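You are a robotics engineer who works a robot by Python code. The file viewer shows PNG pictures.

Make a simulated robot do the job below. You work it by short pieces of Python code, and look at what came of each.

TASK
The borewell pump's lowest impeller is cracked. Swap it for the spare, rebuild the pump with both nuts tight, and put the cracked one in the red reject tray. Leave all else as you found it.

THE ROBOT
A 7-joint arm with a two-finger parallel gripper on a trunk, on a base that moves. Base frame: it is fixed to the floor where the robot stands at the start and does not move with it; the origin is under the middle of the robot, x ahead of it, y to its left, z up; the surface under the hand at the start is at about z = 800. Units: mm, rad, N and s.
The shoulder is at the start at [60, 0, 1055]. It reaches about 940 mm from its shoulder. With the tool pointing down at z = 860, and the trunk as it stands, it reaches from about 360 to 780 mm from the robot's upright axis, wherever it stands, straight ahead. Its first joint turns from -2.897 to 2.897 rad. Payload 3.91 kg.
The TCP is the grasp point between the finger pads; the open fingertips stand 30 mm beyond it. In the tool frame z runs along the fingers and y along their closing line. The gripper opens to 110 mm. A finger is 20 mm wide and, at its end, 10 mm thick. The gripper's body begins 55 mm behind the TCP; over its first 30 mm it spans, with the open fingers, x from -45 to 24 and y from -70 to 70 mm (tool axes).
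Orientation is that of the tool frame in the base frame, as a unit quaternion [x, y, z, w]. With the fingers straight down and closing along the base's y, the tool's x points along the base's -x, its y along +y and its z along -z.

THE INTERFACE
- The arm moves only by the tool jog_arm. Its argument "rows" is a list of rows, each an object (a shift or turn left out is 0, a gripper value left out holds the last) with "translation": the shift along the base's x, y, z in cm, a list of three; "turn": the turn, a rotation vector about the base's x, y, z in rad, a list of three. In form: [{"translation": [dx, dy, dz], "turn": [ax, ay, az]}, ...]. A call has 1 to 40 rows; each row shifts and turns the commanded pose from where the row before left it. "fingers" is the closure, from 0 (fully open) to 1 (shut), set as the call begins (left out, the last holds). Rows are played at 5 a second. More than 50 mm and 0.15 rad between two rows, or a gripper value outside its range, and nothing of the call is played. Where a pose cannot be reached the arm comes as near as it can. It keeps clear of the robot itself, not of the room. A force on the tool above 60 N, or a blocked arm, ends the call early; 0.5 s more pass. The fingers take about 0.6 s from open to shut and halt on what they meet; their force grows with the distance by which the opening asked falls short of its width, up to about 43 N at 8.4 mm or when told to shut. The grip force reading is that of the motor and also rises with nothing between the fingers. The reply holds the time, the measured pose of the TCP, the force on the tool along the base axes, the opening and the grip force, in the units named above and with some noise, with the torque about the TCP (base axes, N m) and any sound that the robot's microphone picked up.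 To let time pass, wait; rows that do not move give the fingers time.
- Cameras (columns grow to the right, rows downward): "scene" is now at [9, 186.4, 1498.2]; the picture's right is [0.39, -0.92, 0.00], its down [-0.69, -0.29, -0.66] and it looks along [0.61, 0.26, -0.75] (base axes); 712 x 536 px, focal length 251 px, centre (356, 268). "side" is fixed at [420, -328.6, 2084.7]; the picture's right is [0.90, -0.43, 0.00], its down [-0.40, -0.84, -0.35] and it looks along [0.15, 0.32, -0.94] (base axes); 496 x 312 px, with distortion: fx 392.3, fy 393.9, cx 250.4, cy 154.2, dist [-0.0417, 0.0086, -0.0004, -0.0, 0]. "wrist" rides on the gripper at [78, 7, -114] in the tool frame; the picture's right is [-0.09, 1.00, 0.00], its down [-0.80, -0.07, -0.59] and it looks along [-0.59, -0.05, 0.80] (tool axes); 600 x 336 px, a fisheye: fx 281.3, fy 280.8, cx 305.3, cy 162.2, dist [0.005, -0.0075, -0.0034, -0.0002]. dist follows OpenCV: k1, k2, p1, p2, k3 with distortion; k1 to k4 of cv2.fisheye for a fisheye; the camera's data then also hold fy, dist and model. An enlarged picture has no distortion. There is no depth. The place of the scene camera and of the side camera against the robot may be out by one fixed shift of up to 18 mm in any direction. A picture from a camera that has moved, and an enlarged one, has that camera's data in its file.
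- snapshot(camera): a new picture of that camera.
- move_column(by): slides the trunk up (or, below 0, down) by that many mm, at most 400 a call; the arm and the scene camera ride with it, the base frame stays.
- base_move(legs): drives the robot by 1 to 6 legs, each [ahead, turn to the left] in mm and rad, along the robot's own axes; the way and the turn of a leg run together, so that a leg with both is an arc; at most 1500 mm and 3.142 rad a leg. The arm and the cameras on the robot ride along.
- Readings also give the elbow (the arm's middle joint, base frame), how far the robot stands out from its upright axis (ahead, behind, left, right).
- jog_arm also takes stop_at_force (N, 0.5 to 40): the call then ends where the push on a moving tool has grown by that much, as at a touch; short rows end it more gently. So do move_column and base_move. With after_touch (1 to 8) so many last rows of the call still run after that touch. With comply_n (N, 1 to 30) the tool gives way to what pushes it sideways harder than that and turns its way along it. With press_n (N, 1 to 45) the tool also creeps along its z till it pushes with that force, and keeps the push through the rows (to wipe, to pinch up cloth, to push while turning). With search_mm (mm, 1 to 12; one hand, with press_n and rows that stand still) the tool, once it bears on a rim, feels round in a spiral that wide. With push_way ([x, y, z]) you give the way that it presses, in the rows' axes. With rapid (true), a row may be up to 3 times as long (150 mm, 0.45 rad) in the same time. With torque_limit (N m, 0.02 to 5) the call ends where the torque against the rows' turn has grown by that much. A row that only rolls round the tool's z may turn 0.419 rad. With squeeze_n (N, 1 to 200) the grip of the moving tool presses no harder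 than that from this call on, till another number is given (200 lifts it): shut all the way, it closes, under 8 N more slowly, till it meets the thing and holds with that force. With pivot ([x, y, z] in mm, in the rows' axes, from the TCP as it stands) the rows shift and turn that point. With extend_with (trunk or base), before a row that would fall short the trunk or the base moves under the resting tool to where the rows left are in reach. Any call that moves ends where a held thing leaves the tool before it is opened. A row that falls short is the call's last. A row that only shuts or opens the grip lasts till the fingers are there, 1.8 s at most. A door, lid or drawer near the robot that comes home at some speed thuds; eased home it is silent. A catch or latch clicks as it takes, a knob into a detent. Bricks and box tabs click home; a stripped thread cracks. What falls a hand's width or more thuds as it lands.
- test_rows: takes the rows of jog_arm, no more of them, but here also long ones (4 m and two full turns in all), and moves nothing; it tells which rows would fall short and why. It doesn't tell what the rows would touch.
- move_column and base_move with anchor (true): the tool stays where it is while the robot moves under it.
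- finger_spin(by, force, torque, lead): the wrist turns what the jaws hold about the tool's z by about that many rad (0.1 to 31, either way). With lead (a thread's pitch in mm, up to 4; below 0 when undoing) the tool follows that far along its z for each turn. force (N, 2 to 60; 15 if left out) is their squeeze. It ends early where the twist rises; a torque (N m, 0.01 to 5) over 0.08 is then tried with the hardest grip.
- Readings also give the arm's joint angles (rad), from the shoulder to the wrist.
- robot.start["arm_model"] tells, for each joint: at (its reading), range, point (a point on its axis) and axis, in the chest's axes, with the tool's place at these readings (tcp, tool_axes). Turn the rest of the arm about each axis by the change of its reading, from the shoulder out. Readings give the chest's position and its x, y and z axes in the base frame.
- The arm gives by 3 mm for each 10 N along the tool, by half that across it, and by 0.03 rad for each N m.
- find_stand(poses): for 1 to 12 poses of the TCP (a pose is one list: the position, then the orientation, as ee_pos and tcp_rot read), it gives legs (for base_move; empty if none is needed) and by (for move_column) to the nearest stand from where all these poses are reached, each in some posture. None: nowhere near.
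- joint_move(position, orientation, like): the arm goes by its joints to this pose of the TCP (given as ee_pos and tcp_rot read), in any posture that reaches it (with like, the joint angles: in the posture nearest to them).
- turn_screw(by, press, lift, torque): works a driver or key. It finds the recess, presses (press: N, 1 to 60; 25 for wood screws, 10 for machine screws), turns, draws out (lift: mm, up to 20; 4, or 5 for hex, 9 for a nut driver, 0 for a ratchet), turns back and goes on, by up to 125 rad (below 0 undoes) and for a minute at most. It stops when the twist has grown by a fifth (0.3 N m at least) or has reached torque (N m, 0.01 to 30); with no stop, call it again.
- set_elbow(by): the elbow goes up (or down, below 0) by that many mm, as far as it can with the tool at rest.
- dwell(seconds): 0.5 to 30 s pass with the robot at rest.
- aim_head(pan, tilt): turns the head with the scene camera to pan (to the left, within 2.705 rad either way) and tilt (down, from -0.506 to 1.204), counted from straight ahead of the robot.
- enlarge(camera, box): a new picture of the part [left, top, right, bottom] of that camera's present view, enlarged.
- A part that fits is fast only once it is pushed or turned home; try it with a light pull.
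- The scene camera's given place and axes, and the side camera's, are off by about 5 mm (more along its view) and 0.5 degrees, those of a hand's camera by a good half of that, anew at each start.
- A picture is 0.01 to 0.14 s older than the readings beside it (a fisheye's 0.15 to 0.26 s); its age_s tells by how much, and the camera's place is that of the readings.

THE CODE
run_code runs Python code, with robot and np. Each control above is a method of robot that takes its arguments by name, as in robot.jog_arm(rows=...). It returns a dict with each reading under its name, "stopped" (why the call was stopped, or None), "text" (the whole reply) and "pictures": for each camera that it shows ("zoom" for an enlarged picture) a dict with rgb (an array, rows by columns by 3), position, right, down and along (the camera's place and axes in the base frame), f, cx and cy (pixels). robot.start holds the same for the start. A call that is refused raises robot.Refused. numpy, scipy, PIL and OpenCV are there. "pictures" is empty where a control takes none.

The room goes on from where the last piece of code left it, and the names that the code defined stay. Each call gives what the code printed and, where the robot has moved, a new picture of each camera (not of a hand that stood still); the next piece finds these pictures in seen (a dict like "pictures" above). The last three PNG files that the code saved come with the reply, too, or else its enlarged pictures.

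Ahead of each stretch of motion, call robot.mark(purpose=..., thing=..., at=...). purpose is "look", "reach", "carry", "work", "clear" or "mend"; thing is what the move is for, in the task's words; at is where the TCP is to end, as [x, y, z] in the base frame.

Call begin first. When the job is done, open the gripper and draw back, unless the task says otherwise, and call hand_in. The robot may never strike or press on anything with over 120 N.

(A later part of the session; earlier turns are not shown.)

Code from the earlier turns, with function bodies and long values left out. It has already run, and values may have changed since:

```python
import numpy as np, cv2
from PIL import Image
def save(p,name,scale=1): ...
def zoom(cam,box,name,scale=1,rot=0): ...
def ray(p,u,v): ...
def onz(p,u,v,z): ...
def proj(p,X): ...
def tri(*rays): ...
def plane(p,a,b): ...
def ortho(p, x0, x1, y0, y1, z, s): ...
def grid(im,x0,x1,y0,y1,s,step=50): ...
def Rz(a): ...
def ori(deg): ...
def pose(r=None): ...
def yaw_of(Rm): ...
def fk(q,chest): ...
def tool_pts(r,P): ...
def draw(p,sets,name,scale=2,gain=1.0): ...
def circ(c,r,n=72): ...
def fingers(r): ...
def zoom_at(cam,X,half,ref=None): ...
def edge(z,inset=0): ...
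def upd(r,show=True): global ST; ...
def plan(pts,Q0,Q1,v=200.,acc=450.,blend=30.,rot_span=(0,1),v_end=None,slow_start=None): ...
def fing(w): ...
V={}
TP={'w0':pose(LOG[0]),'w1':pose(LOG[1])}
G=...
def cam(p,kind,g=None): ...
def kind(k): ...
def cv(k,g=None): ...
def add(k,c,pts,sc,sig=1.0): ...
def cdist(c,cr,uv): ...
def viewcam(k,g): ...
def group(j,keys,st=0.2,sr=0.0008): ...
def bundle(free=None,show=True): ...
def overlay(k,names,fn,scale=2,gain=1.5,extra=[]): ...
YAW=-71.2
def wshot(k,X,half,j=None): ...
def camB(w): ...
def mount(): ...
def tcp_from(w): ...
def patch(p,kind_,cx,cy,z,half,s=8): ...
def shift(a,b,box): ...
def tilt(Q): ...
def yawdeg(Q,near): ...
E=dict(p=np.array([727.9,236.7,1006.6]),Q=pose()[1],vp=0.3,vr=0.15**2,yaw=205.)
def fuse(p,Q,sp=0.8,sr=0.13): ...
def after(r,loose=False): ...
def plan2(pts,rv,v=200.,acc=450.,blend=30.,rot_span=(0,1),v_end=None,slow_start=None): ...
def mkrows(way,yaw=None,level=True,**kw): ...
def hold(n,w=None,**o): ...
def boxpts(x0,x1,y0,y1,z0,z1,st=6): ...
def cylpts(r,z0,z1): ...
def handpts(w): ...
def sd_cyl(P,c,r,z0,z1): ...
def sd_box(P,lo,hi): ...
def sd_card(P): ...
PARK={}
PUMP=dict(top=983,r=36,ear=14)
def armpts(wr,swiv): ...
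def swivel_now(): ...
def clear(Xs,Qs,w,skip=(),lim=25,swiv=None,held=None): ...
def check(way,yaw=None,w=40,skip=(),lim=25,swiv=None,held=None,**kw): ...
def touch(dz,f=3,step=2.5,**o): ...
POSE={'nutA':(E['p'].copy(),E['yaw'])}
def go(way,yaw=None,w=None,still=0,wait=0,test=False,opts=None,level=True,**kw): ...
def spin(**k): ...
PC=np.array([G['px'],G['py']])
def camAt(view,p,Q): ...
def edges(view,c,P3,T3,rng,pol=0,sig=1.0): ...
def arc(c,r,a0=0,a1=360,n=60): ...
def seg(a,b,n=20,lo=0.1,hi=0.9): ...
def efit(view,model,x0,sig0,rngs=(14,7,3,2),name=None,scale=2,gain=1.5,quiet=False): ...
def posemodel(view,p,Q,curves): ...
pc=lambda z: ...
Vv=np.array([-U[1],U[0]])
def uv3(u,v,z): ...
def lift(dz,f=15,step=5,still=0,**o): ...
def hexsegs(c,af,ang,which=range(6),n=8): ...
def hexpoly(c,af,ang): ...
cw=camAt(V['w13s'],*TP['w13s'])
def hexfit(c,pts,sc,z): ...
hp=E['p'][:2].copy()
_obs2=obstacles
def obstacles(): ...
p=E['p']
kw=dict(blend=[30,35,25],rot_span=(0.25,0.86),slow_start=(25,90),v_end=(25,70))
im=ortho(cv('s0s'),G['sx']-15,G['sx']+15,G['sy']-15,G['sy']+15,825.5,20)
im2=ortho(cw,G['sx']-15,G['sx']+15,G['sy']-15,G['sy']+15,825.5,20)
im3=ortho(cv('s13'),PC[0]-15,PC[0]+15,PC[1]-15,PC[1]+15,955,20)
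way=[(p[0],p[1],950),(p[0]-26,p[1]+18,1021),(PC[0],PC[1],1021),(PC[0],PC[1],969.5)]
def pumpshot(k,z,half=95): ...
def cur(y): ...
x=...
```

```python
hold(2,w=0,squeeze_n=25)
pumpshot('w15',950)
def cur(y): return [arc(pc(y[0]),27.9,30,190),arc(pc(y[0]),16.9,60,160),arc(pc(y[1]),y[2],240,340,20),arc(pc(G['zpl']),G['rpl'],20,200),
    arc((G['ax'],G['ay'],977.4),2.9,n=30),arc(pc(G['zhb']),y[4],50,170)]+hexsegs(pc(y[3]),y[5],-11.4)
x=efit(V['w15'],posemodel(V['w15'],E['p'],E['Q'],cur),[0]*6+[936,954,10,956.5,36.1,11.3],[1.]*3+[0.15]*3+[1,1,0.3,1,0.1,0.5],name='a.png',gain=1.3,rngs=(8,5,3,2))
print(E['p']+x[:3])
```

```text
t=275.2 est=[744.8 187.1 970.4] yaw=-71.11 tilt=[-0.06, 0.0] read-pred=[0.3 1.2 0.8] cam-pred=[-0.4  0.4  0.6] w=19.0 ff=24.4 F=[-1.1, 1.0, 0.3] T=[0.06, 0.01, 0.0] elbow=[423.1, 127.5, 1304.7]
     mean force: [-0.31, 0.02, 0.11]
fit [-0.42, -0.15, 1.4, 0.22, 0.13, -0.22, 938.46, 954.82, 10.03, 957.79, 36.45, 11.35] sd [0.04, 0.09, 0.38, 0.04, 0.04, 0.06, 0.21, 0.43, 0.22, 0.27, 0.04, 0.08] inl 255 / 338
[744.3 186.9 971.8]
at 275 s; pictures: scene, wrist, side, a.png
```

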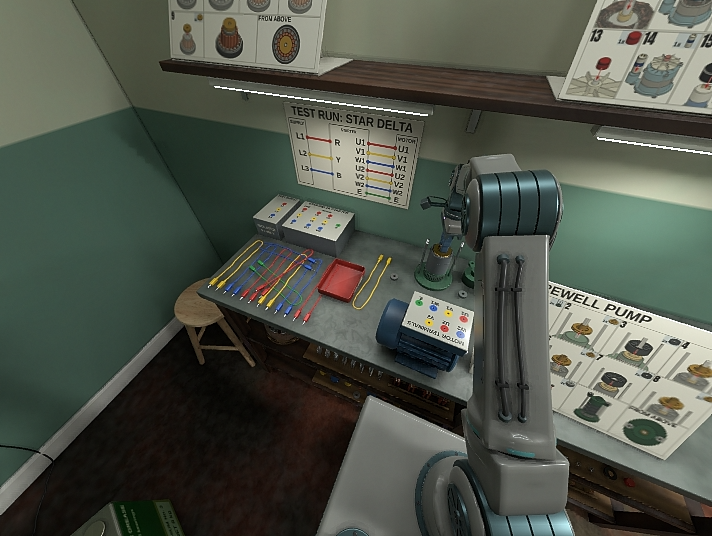

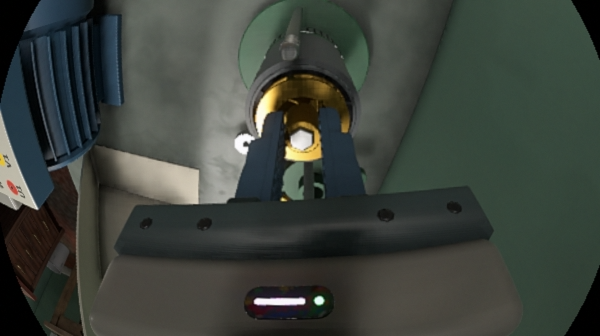

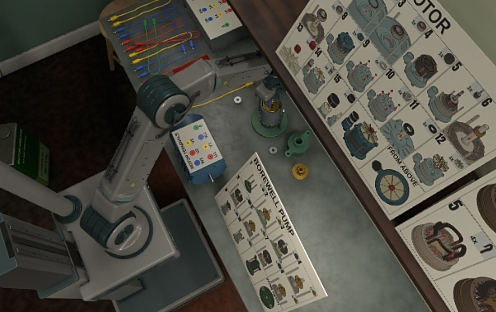

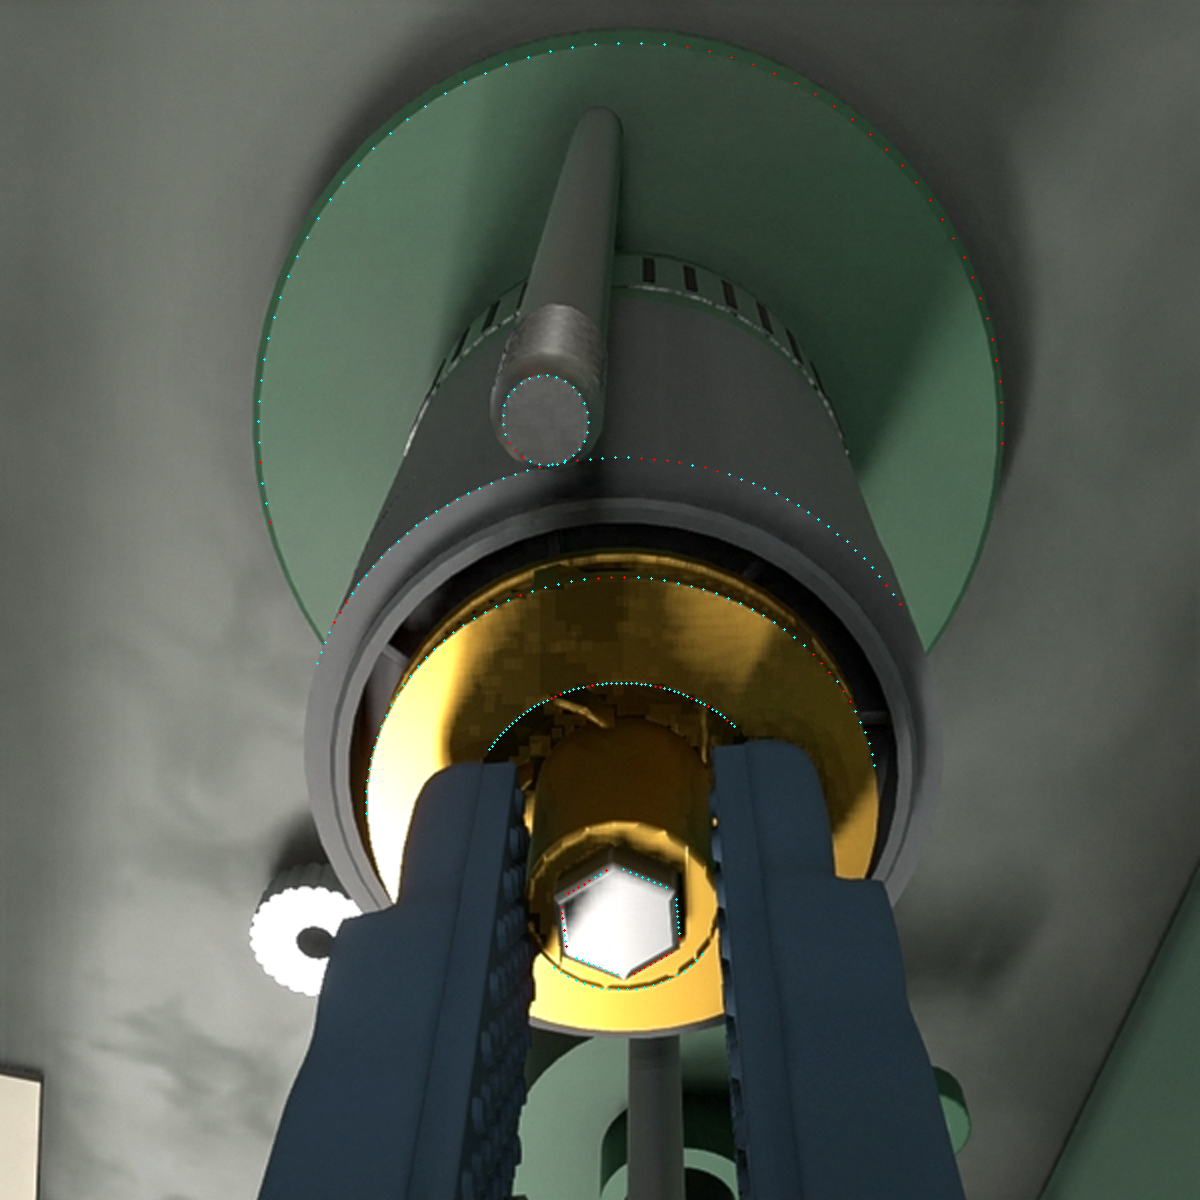

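```python
POSE['I4_on']=(E['p'].copy(),E['Q'],E['yaw'])
L3=np.array([622.,268.])
robot.mark(purpose='carry',thing='top impeller',at=[L3[0],L3[1],843])
r=lift(38,12,still=0)
pumpshot('w16',955); overlay('w16',[],'a.png',2,1.3)
V['c16']=zoom_at('scene',[745,186,950],59); overlay('c16',['hb'],'b.png',1.6,1.6)
p=E['p']
way=[uv3(-70,0,p[2]+3),(L3[0]+8,L3[1]-10,960),(L3[0],L3[1],900),(L3[0],L3[1],849)]
kw=dict(blend=[35,40,25],v=180)
check(way,YAW,20,lim=30,held=(28,12,26),**kw)
```

```text
t=277.2 est=[ 745.1  186.7 1008.6] yaw=-71.10 tilt=[-0.09, 0.02] read-pred=[ 2.4 -1.8  1.1] cam-pred=[ 0.1 -1.2  0.4] w=18.9 ff=25.0 F=[0.7, 0.3, -1.0] T=[0.03, -0.02, 0.02] elbow=[415.2, 122.3, 1320.1]
swivel 11 held-shaft 12 at [713, 175, 1010]; held-rodA 20 at [745, 187, 1009]; held-rodB 21 at [745, 187, 1009]; body-motor 22 at [622, 268, 849]; finger-shaft 23 at [745, 187, 1009]; held-nutA 25 at [622, 268, 849]; held-stack 30 at [669, 184, 1001]
at 277 s; pictures: scene, wrist, side, a.png, b.png
```

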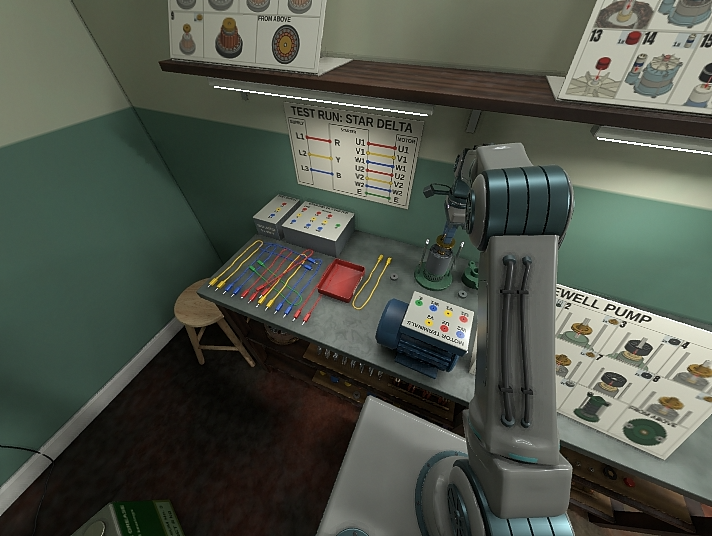

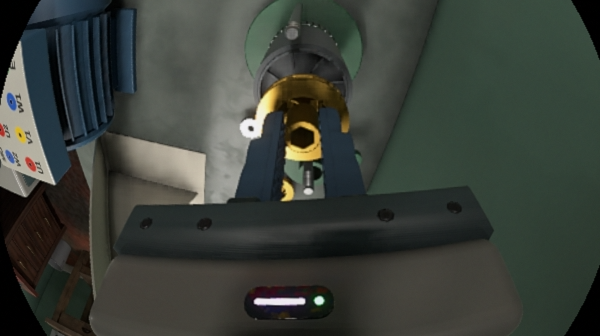

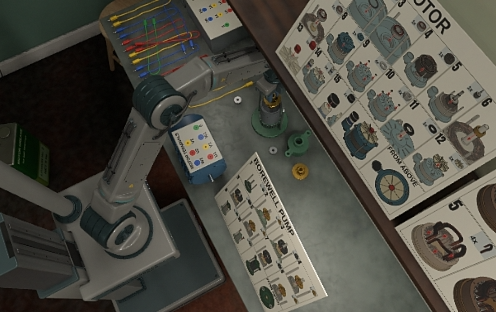

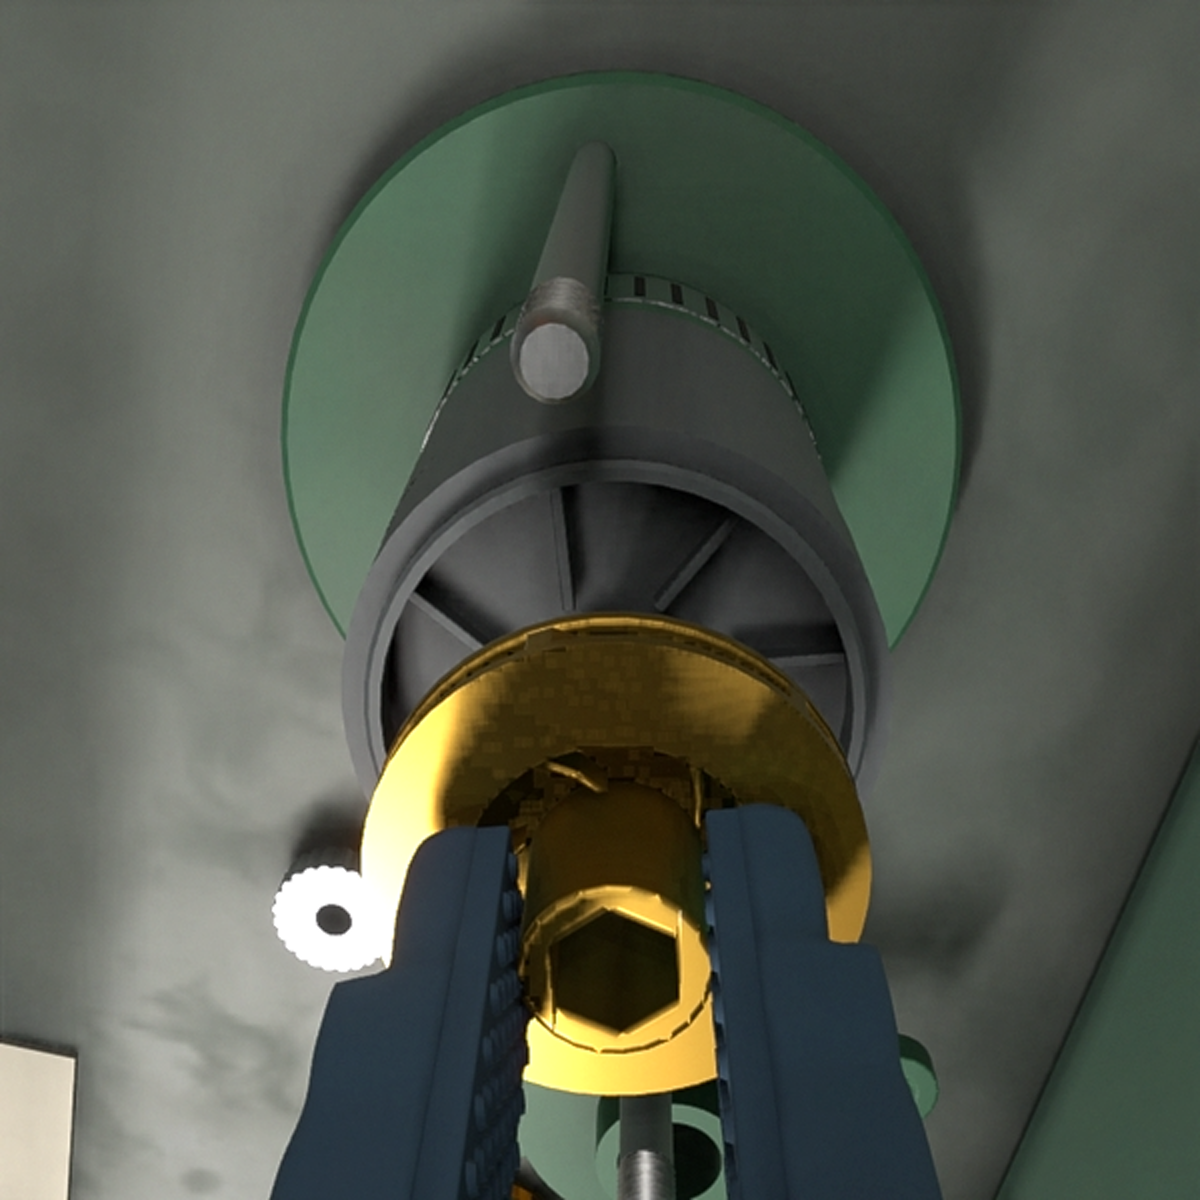

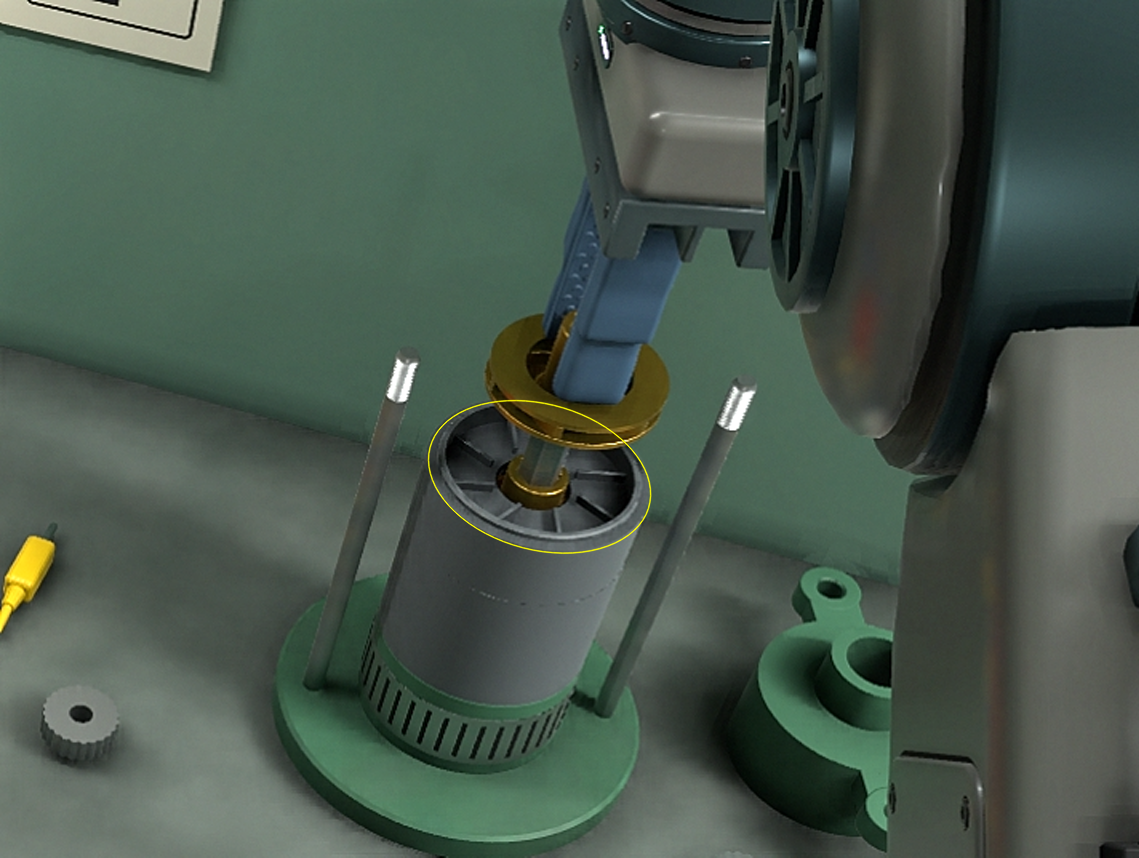

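```python
go(way,yaw=YAW,**kw)
r=touch(12,2)
def partshot(k,half=70):
    wshot(k,E['p']+E['Q'].apply([5,0,25]),half); TP[k]=(E['p'].copy(),E['Q']); return V[k]
partshot('w17'); overlay('w17',[],'a.png',1.5,1.5)
V['c17']=zoom_at('scene',[745,186,930],59); overlay('c17',[],'b.png',1.6,1.6)
V['s17']=zoom_at('side',[745,186,920],42); overlay('s17',[],'c.png',2.4,1.6)
```

```text
t=279.9 est=[621.6 267.6 849.1] yaw=-71.16 tilt=[-0.04, 0.03] read-pred=[-1.5 -1.7  0. ] cam-pred=[-1.4 -1.2  0.8] w=18.9 ff=25.0 F=[-0.9, 0.0, -0.5] T=[-0.04, 0.01, -0.02] elbow=[387.8, 180.5, 1309.5]
t=281.4 est=[621.  266.7 840.9] yaw=-71.01 tilt=[-0.21, 0.03] read-pred=[-1.4 -1.3  3.3] cam-pred=[ 0.1 -0.4  4.3] w=18.9 ff=25.2 F=[0.0, -0.7, -0.8] T=[0.01, 0.03, 0.01] elbow=[392.7, 184.1, 1304.3]
     stopped in row 5: the force on the tool changed by as much as was asked; the commanded pose now lies on the row's line, as far along as the tool got
at 281 s; pictures: scene, wrist, side, a.png, b.png, c.png
```

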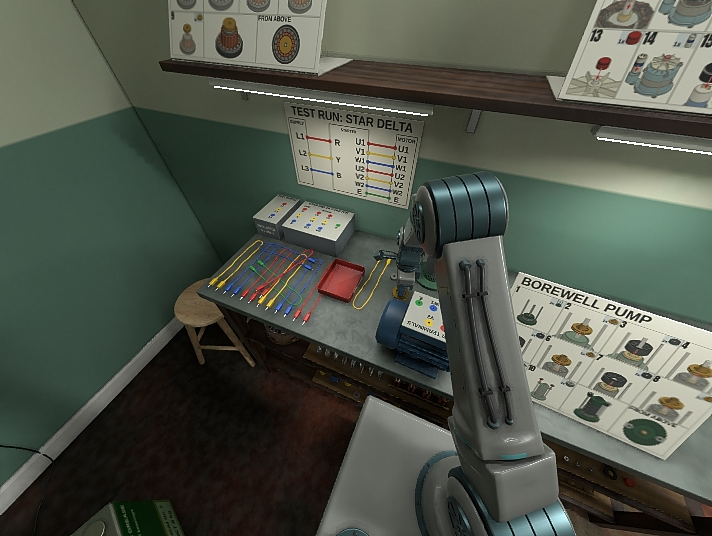

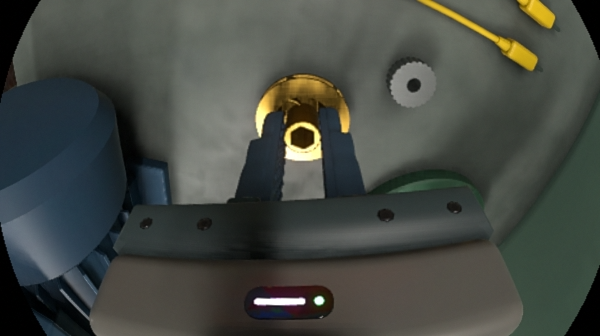

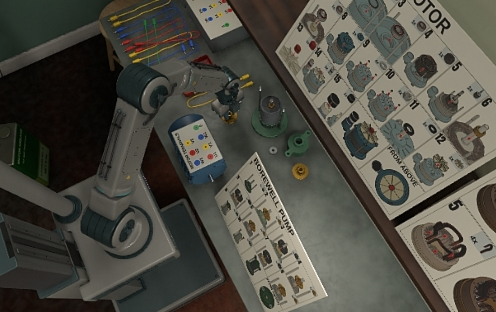

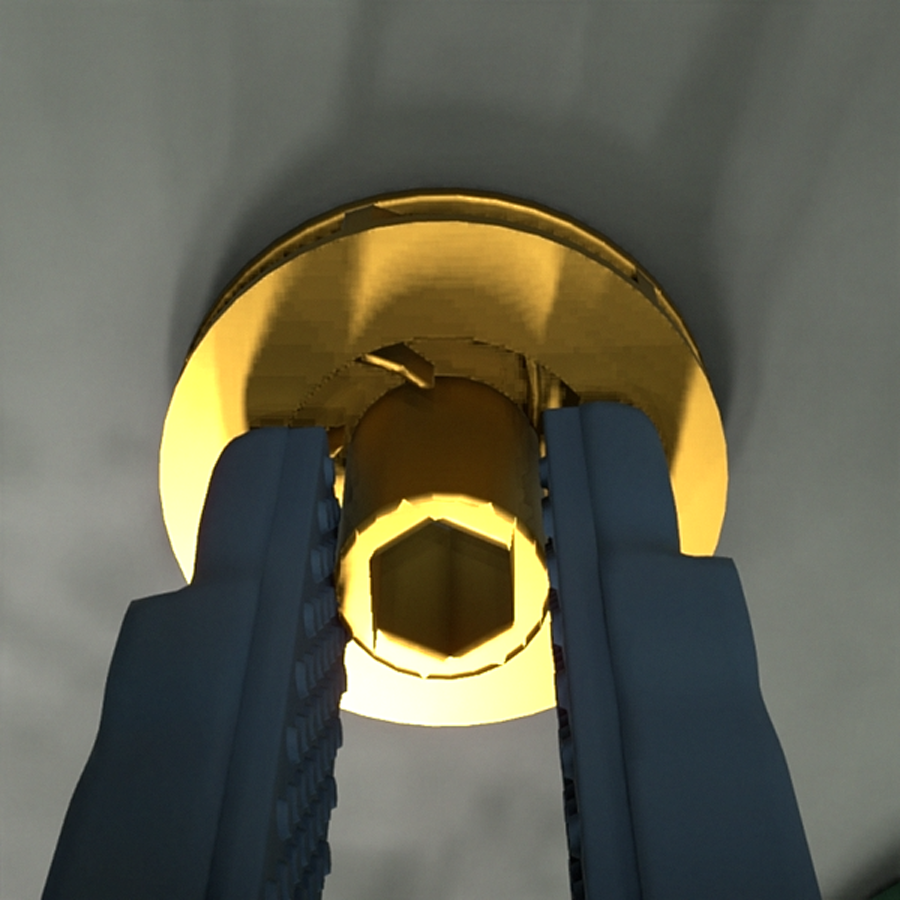

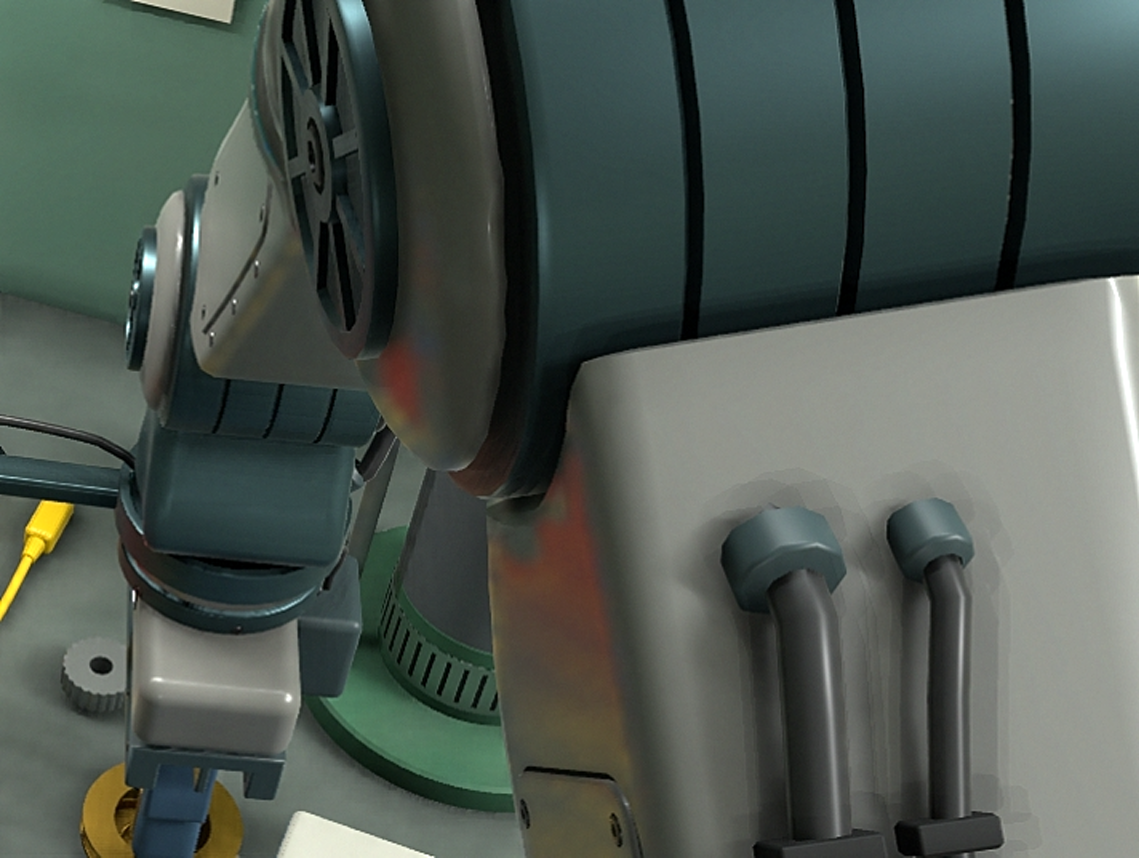

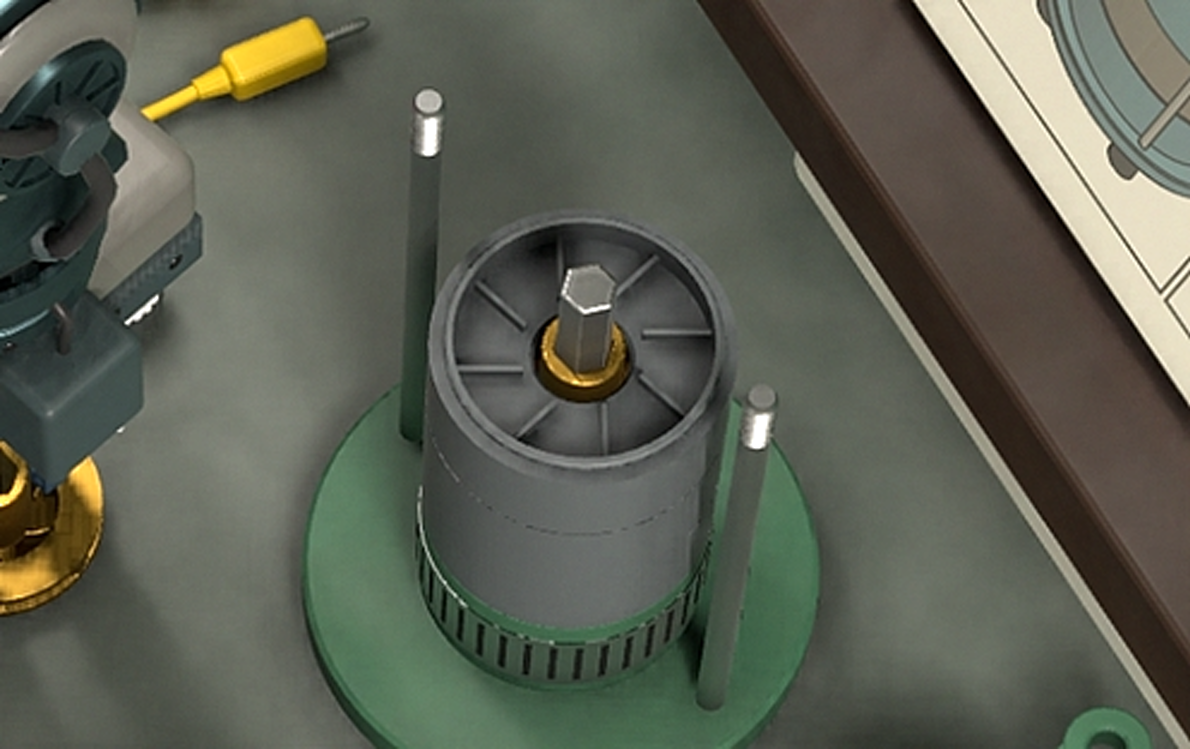

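```python
POSE['I4']=(E['p'].copy(),E['Q'],E['yaw']); PARK['I4']=(tuple(E['p'][:2]),28,8); PARK['I4h']=(tuple(E['p'][:2]),10,26)
p=E['p']
def to_pump(z,top=1000,yaw=YAW):
    p=E['p']
    return [(p[0],p[1],900),uv3(-95,0,top)+np.r_[Vv*np.clip((p[:2]-PC)@Vv*0.3,-25,25),0],uv3(0,0,top),uv3(0,0,z)]
way=to_pump(939)
kw=dict(blend=[30,45,16],slow_start=(15,80),v_end=(30,70))
check(way,YAW,80,lim=25,**kw)
```

```text
swivel 9 finger-stack 4 at [745, 186, 960]; finger-nutA 5 at [621, 267, 841]; finger-I4 12 at [621, 267, 841]; finger-shaft 14 at [693, 182, 1000]; body-rodB 20 at [745, 186, 939]; body-motor 22 at [621, 267, 867]
at 281 s; pictures: none, as the robot has not moved
```

```python
robot.mark(purpose='reach',thing='top diffuser',at=list(uv3(0,0,939)))
go(way,yaw=YAW,w=80,wait=3,**kw)
hold(2,w=0,squeeze_n=25)
pumpshot('w18',925); overlay('w18',[],'a.png',2,1.5)
V['c18']=zoom_at('scene',[745,186,930],59); overlay('c18',[],'b.png',1.6,1.6)
```

```text
t=285.8 est=[744.7 186.3 940.1] yaw=-71.13 tilt=[-0.01, -0.04] read-pred=[-0.4  1.5  2.8] cam-pred=[0.6 0.7 1.8] w=80.5 ff=0.0 F=[0.7, 1.0, 0.2] T=[0.01, 0.01, -0.04] elbow=[431.0, 128.9, 1295.7]
t=286.6 est=[744.8 186.6 940.4] yaw=-71.10 tilt=[-0.02, -0.07] read-pred=[-0.3  1.2  1.5] cam-pred=[0.8 0.4 0.5] w=72.1 ff=25.2 F=[-0.3, -0.1, 0.1] T=[0.03, 0.0, 0.02] elbow=[431.0, 128.9, 1295.7]
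     mean force: [0.14, -0.01, -0.22]
at 287 s; pictures: scene, wrist, side, a.png, b.png
```

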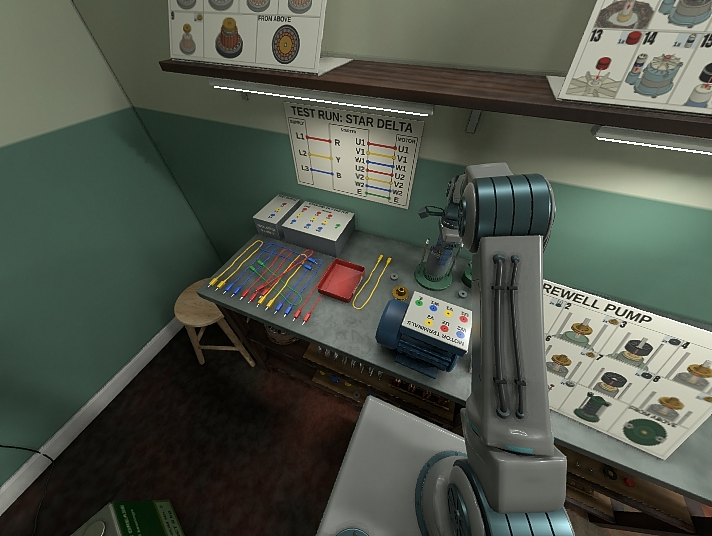

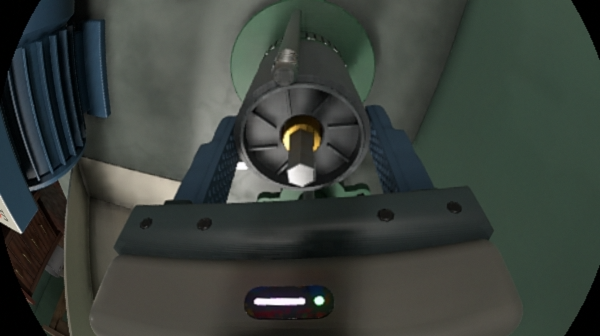

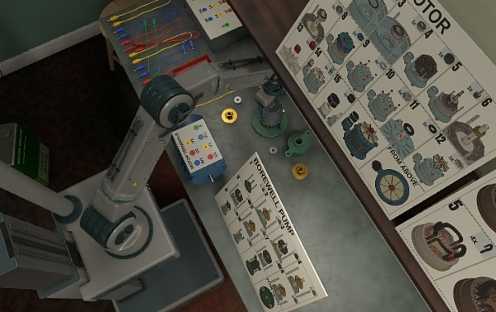

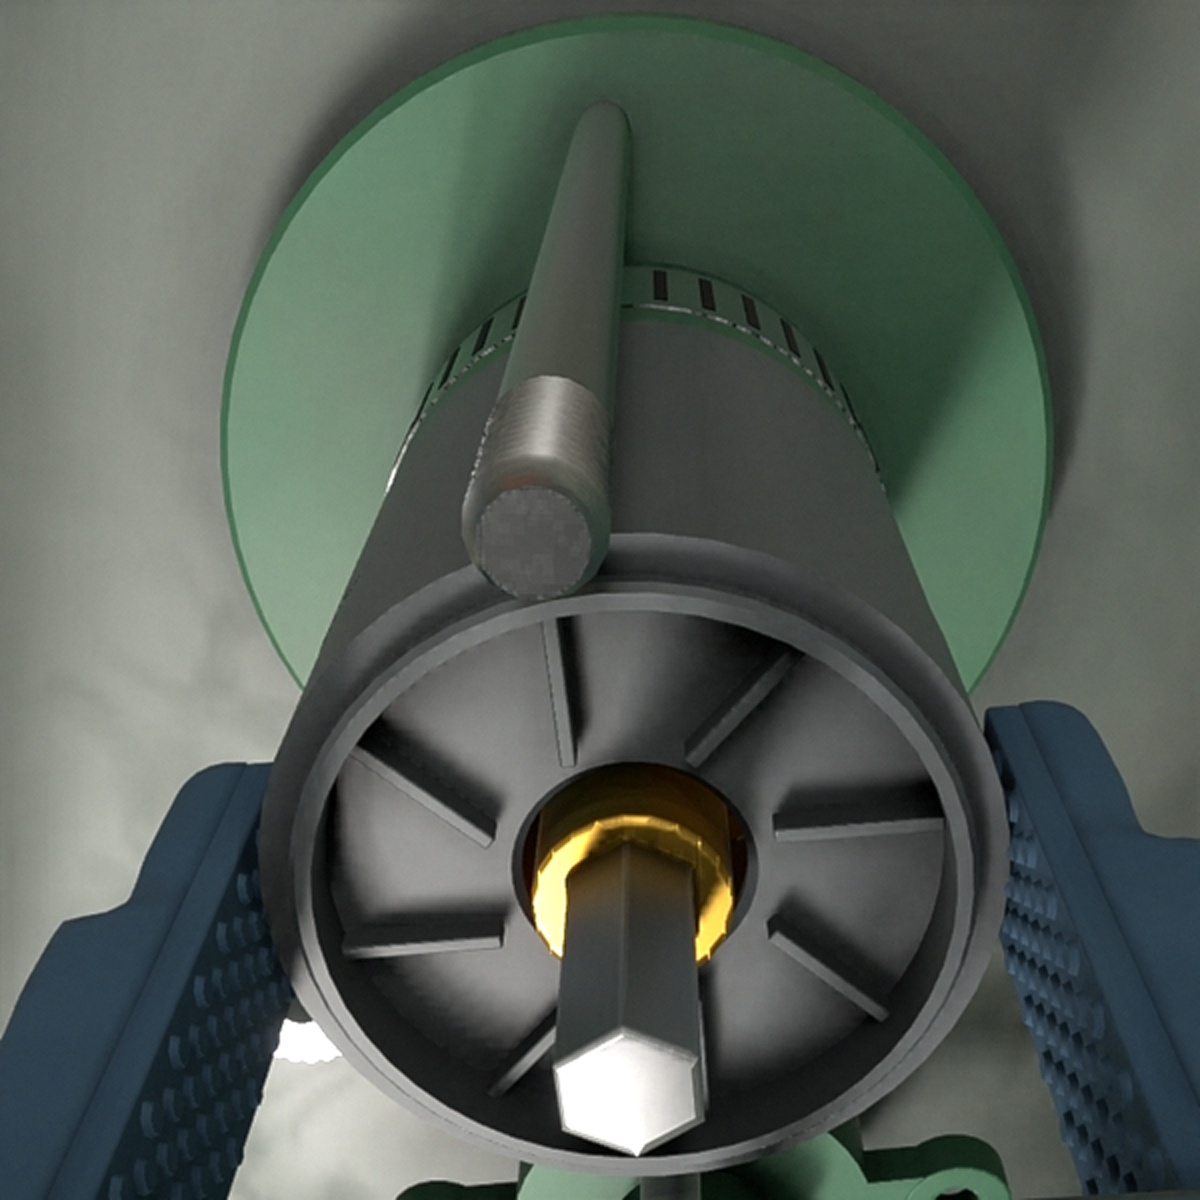

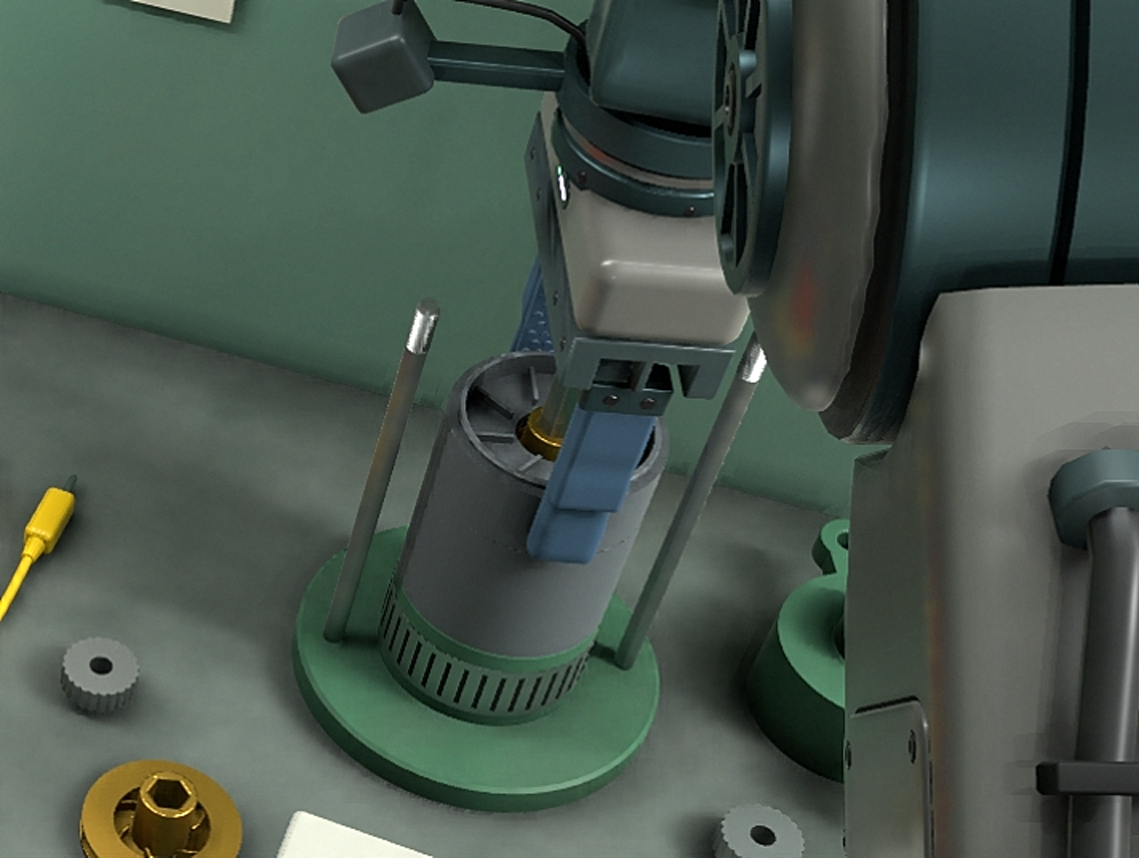

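```python
POSE['D3_on']=(E['p'].copy(),E['Q'],E['yaw'])
A1=np.array([765.,306.])
robot.mark(purpose='carry',thing='top diffuser',at=[A1[0],A1[1],838])
r=lift(64,12)
pumpshot('w19',945); overlay('w19',[],'a.png',1.6,1.5)
V['c19']=zoom_at('scene',[745,186,930],59); overlay('c19',[],'b.png',1.6,1.6)
PUMP.update(top=912)
p=E['p']
way=[(p[0],p[1],1025),(A1[0],A1[1],1025),(A1[0],A1[1],845)]
kw=dict(blend=[14,30],v=180)
check(way,YAW,72,lim=25,held=(36,8,29),**kw)
```

```text
t=289.6 est=[ 745.1  186.6 1004.3] yaw=-71.08 tilt=[-0.02, -0.1] read-pred=[1.3 0.  0.2] cam-pred=[ 0.7 -0.2 -1.2] w=72.0 ff=24.6 F=[0.1, -0.7, -0.4] T=[-0.01, 0.01, 0.01] elbow=[414.1, 120.1, 1313.4]
swivel 11 held-rodA 9 at [757, 257, 1025]; held-cable 10 at [765, 306, 845]; held-rodB 13 at [745, 187, 1004]; finger-rodA 17 at [757, 257, 1025]; held-plate 20 at [765, 306, 845]; arm-lampL 22 at [762, 287, 1024]
at 290 s; pictures: scene, wrist, side, a.png, b.png
```

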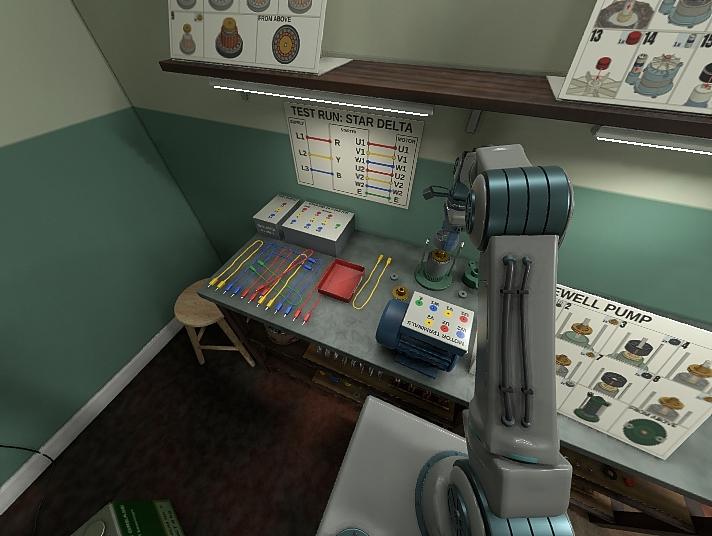

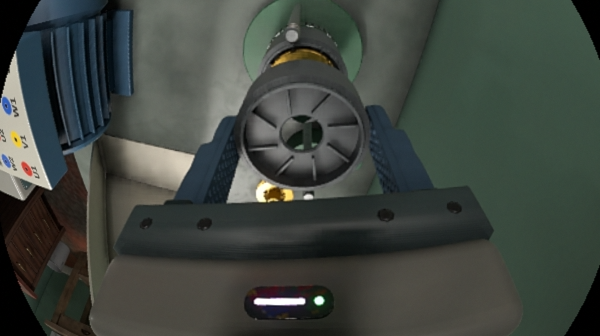

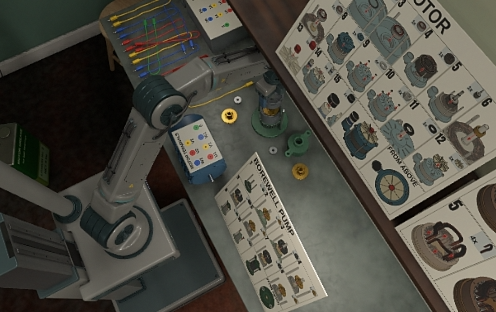

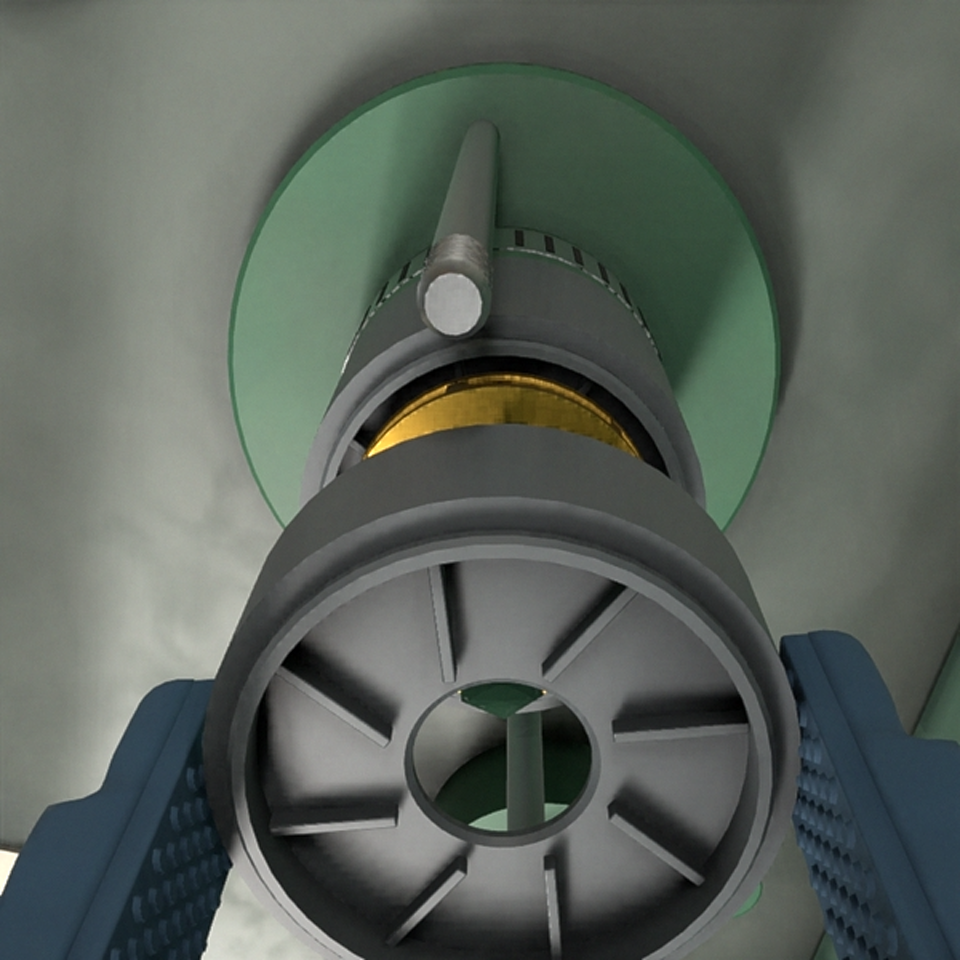

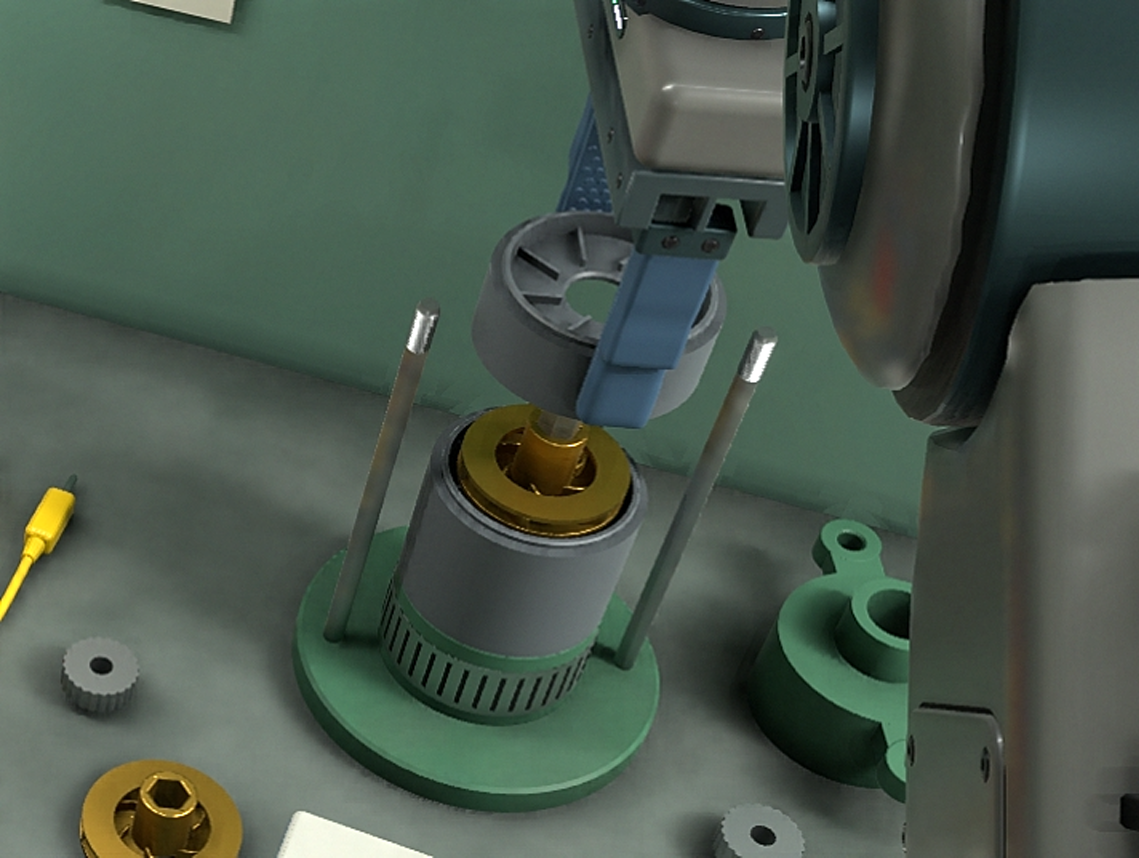

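```python
way=[(p[0],p[1],1027),(A1[0],A1[1]-2,1027),(A1[0],A1[1]-2,846)]
go(way,yaw=YAW,**kw)
r=touch(14,2)
partshot('w20',90); overlay('w20',[],'a.png',1.5,1.5)
V['s20']=zoom_at('side',[745,200,900],50); overlay('s20',[],'c.png',2.4,1.6)
```

```text
t=292.4 est=[765.  303.8 846. ] yaw=-71.16 tilt=[-0.01, -0.06] read-pred=[-0.3 -1.1  0.4] cam-pred=[ 0.3 -0.4 -0.2] w=72.0 ff=25.6 F=[0.7, -0.1, 0.1] T=[0.0, -0.01, -0.01] elbow=[463.9, 189.2, 1195.7]
t=294.1 est=[764.7 303.4 837.3] yaw=-70.99 tilt=[-0.1, -0.17] read-pred=[-0.  -0.3  6.3] cam-pred=[-0.7 -0.6  4.3] w=72.0 ff=25.6 F=[0.1, 0.7, 0.9] T=[-0.01, -0.05, 0.03] elbow=[467.0, 189.3, 1190.2]
     stopped in row 6: the force on the tool changed by as much as was asked; the commanded pose now lies on the row's line, as far along as the tool got
at 294 s; pictures: scene, wrist, side, a.png, c.png
```

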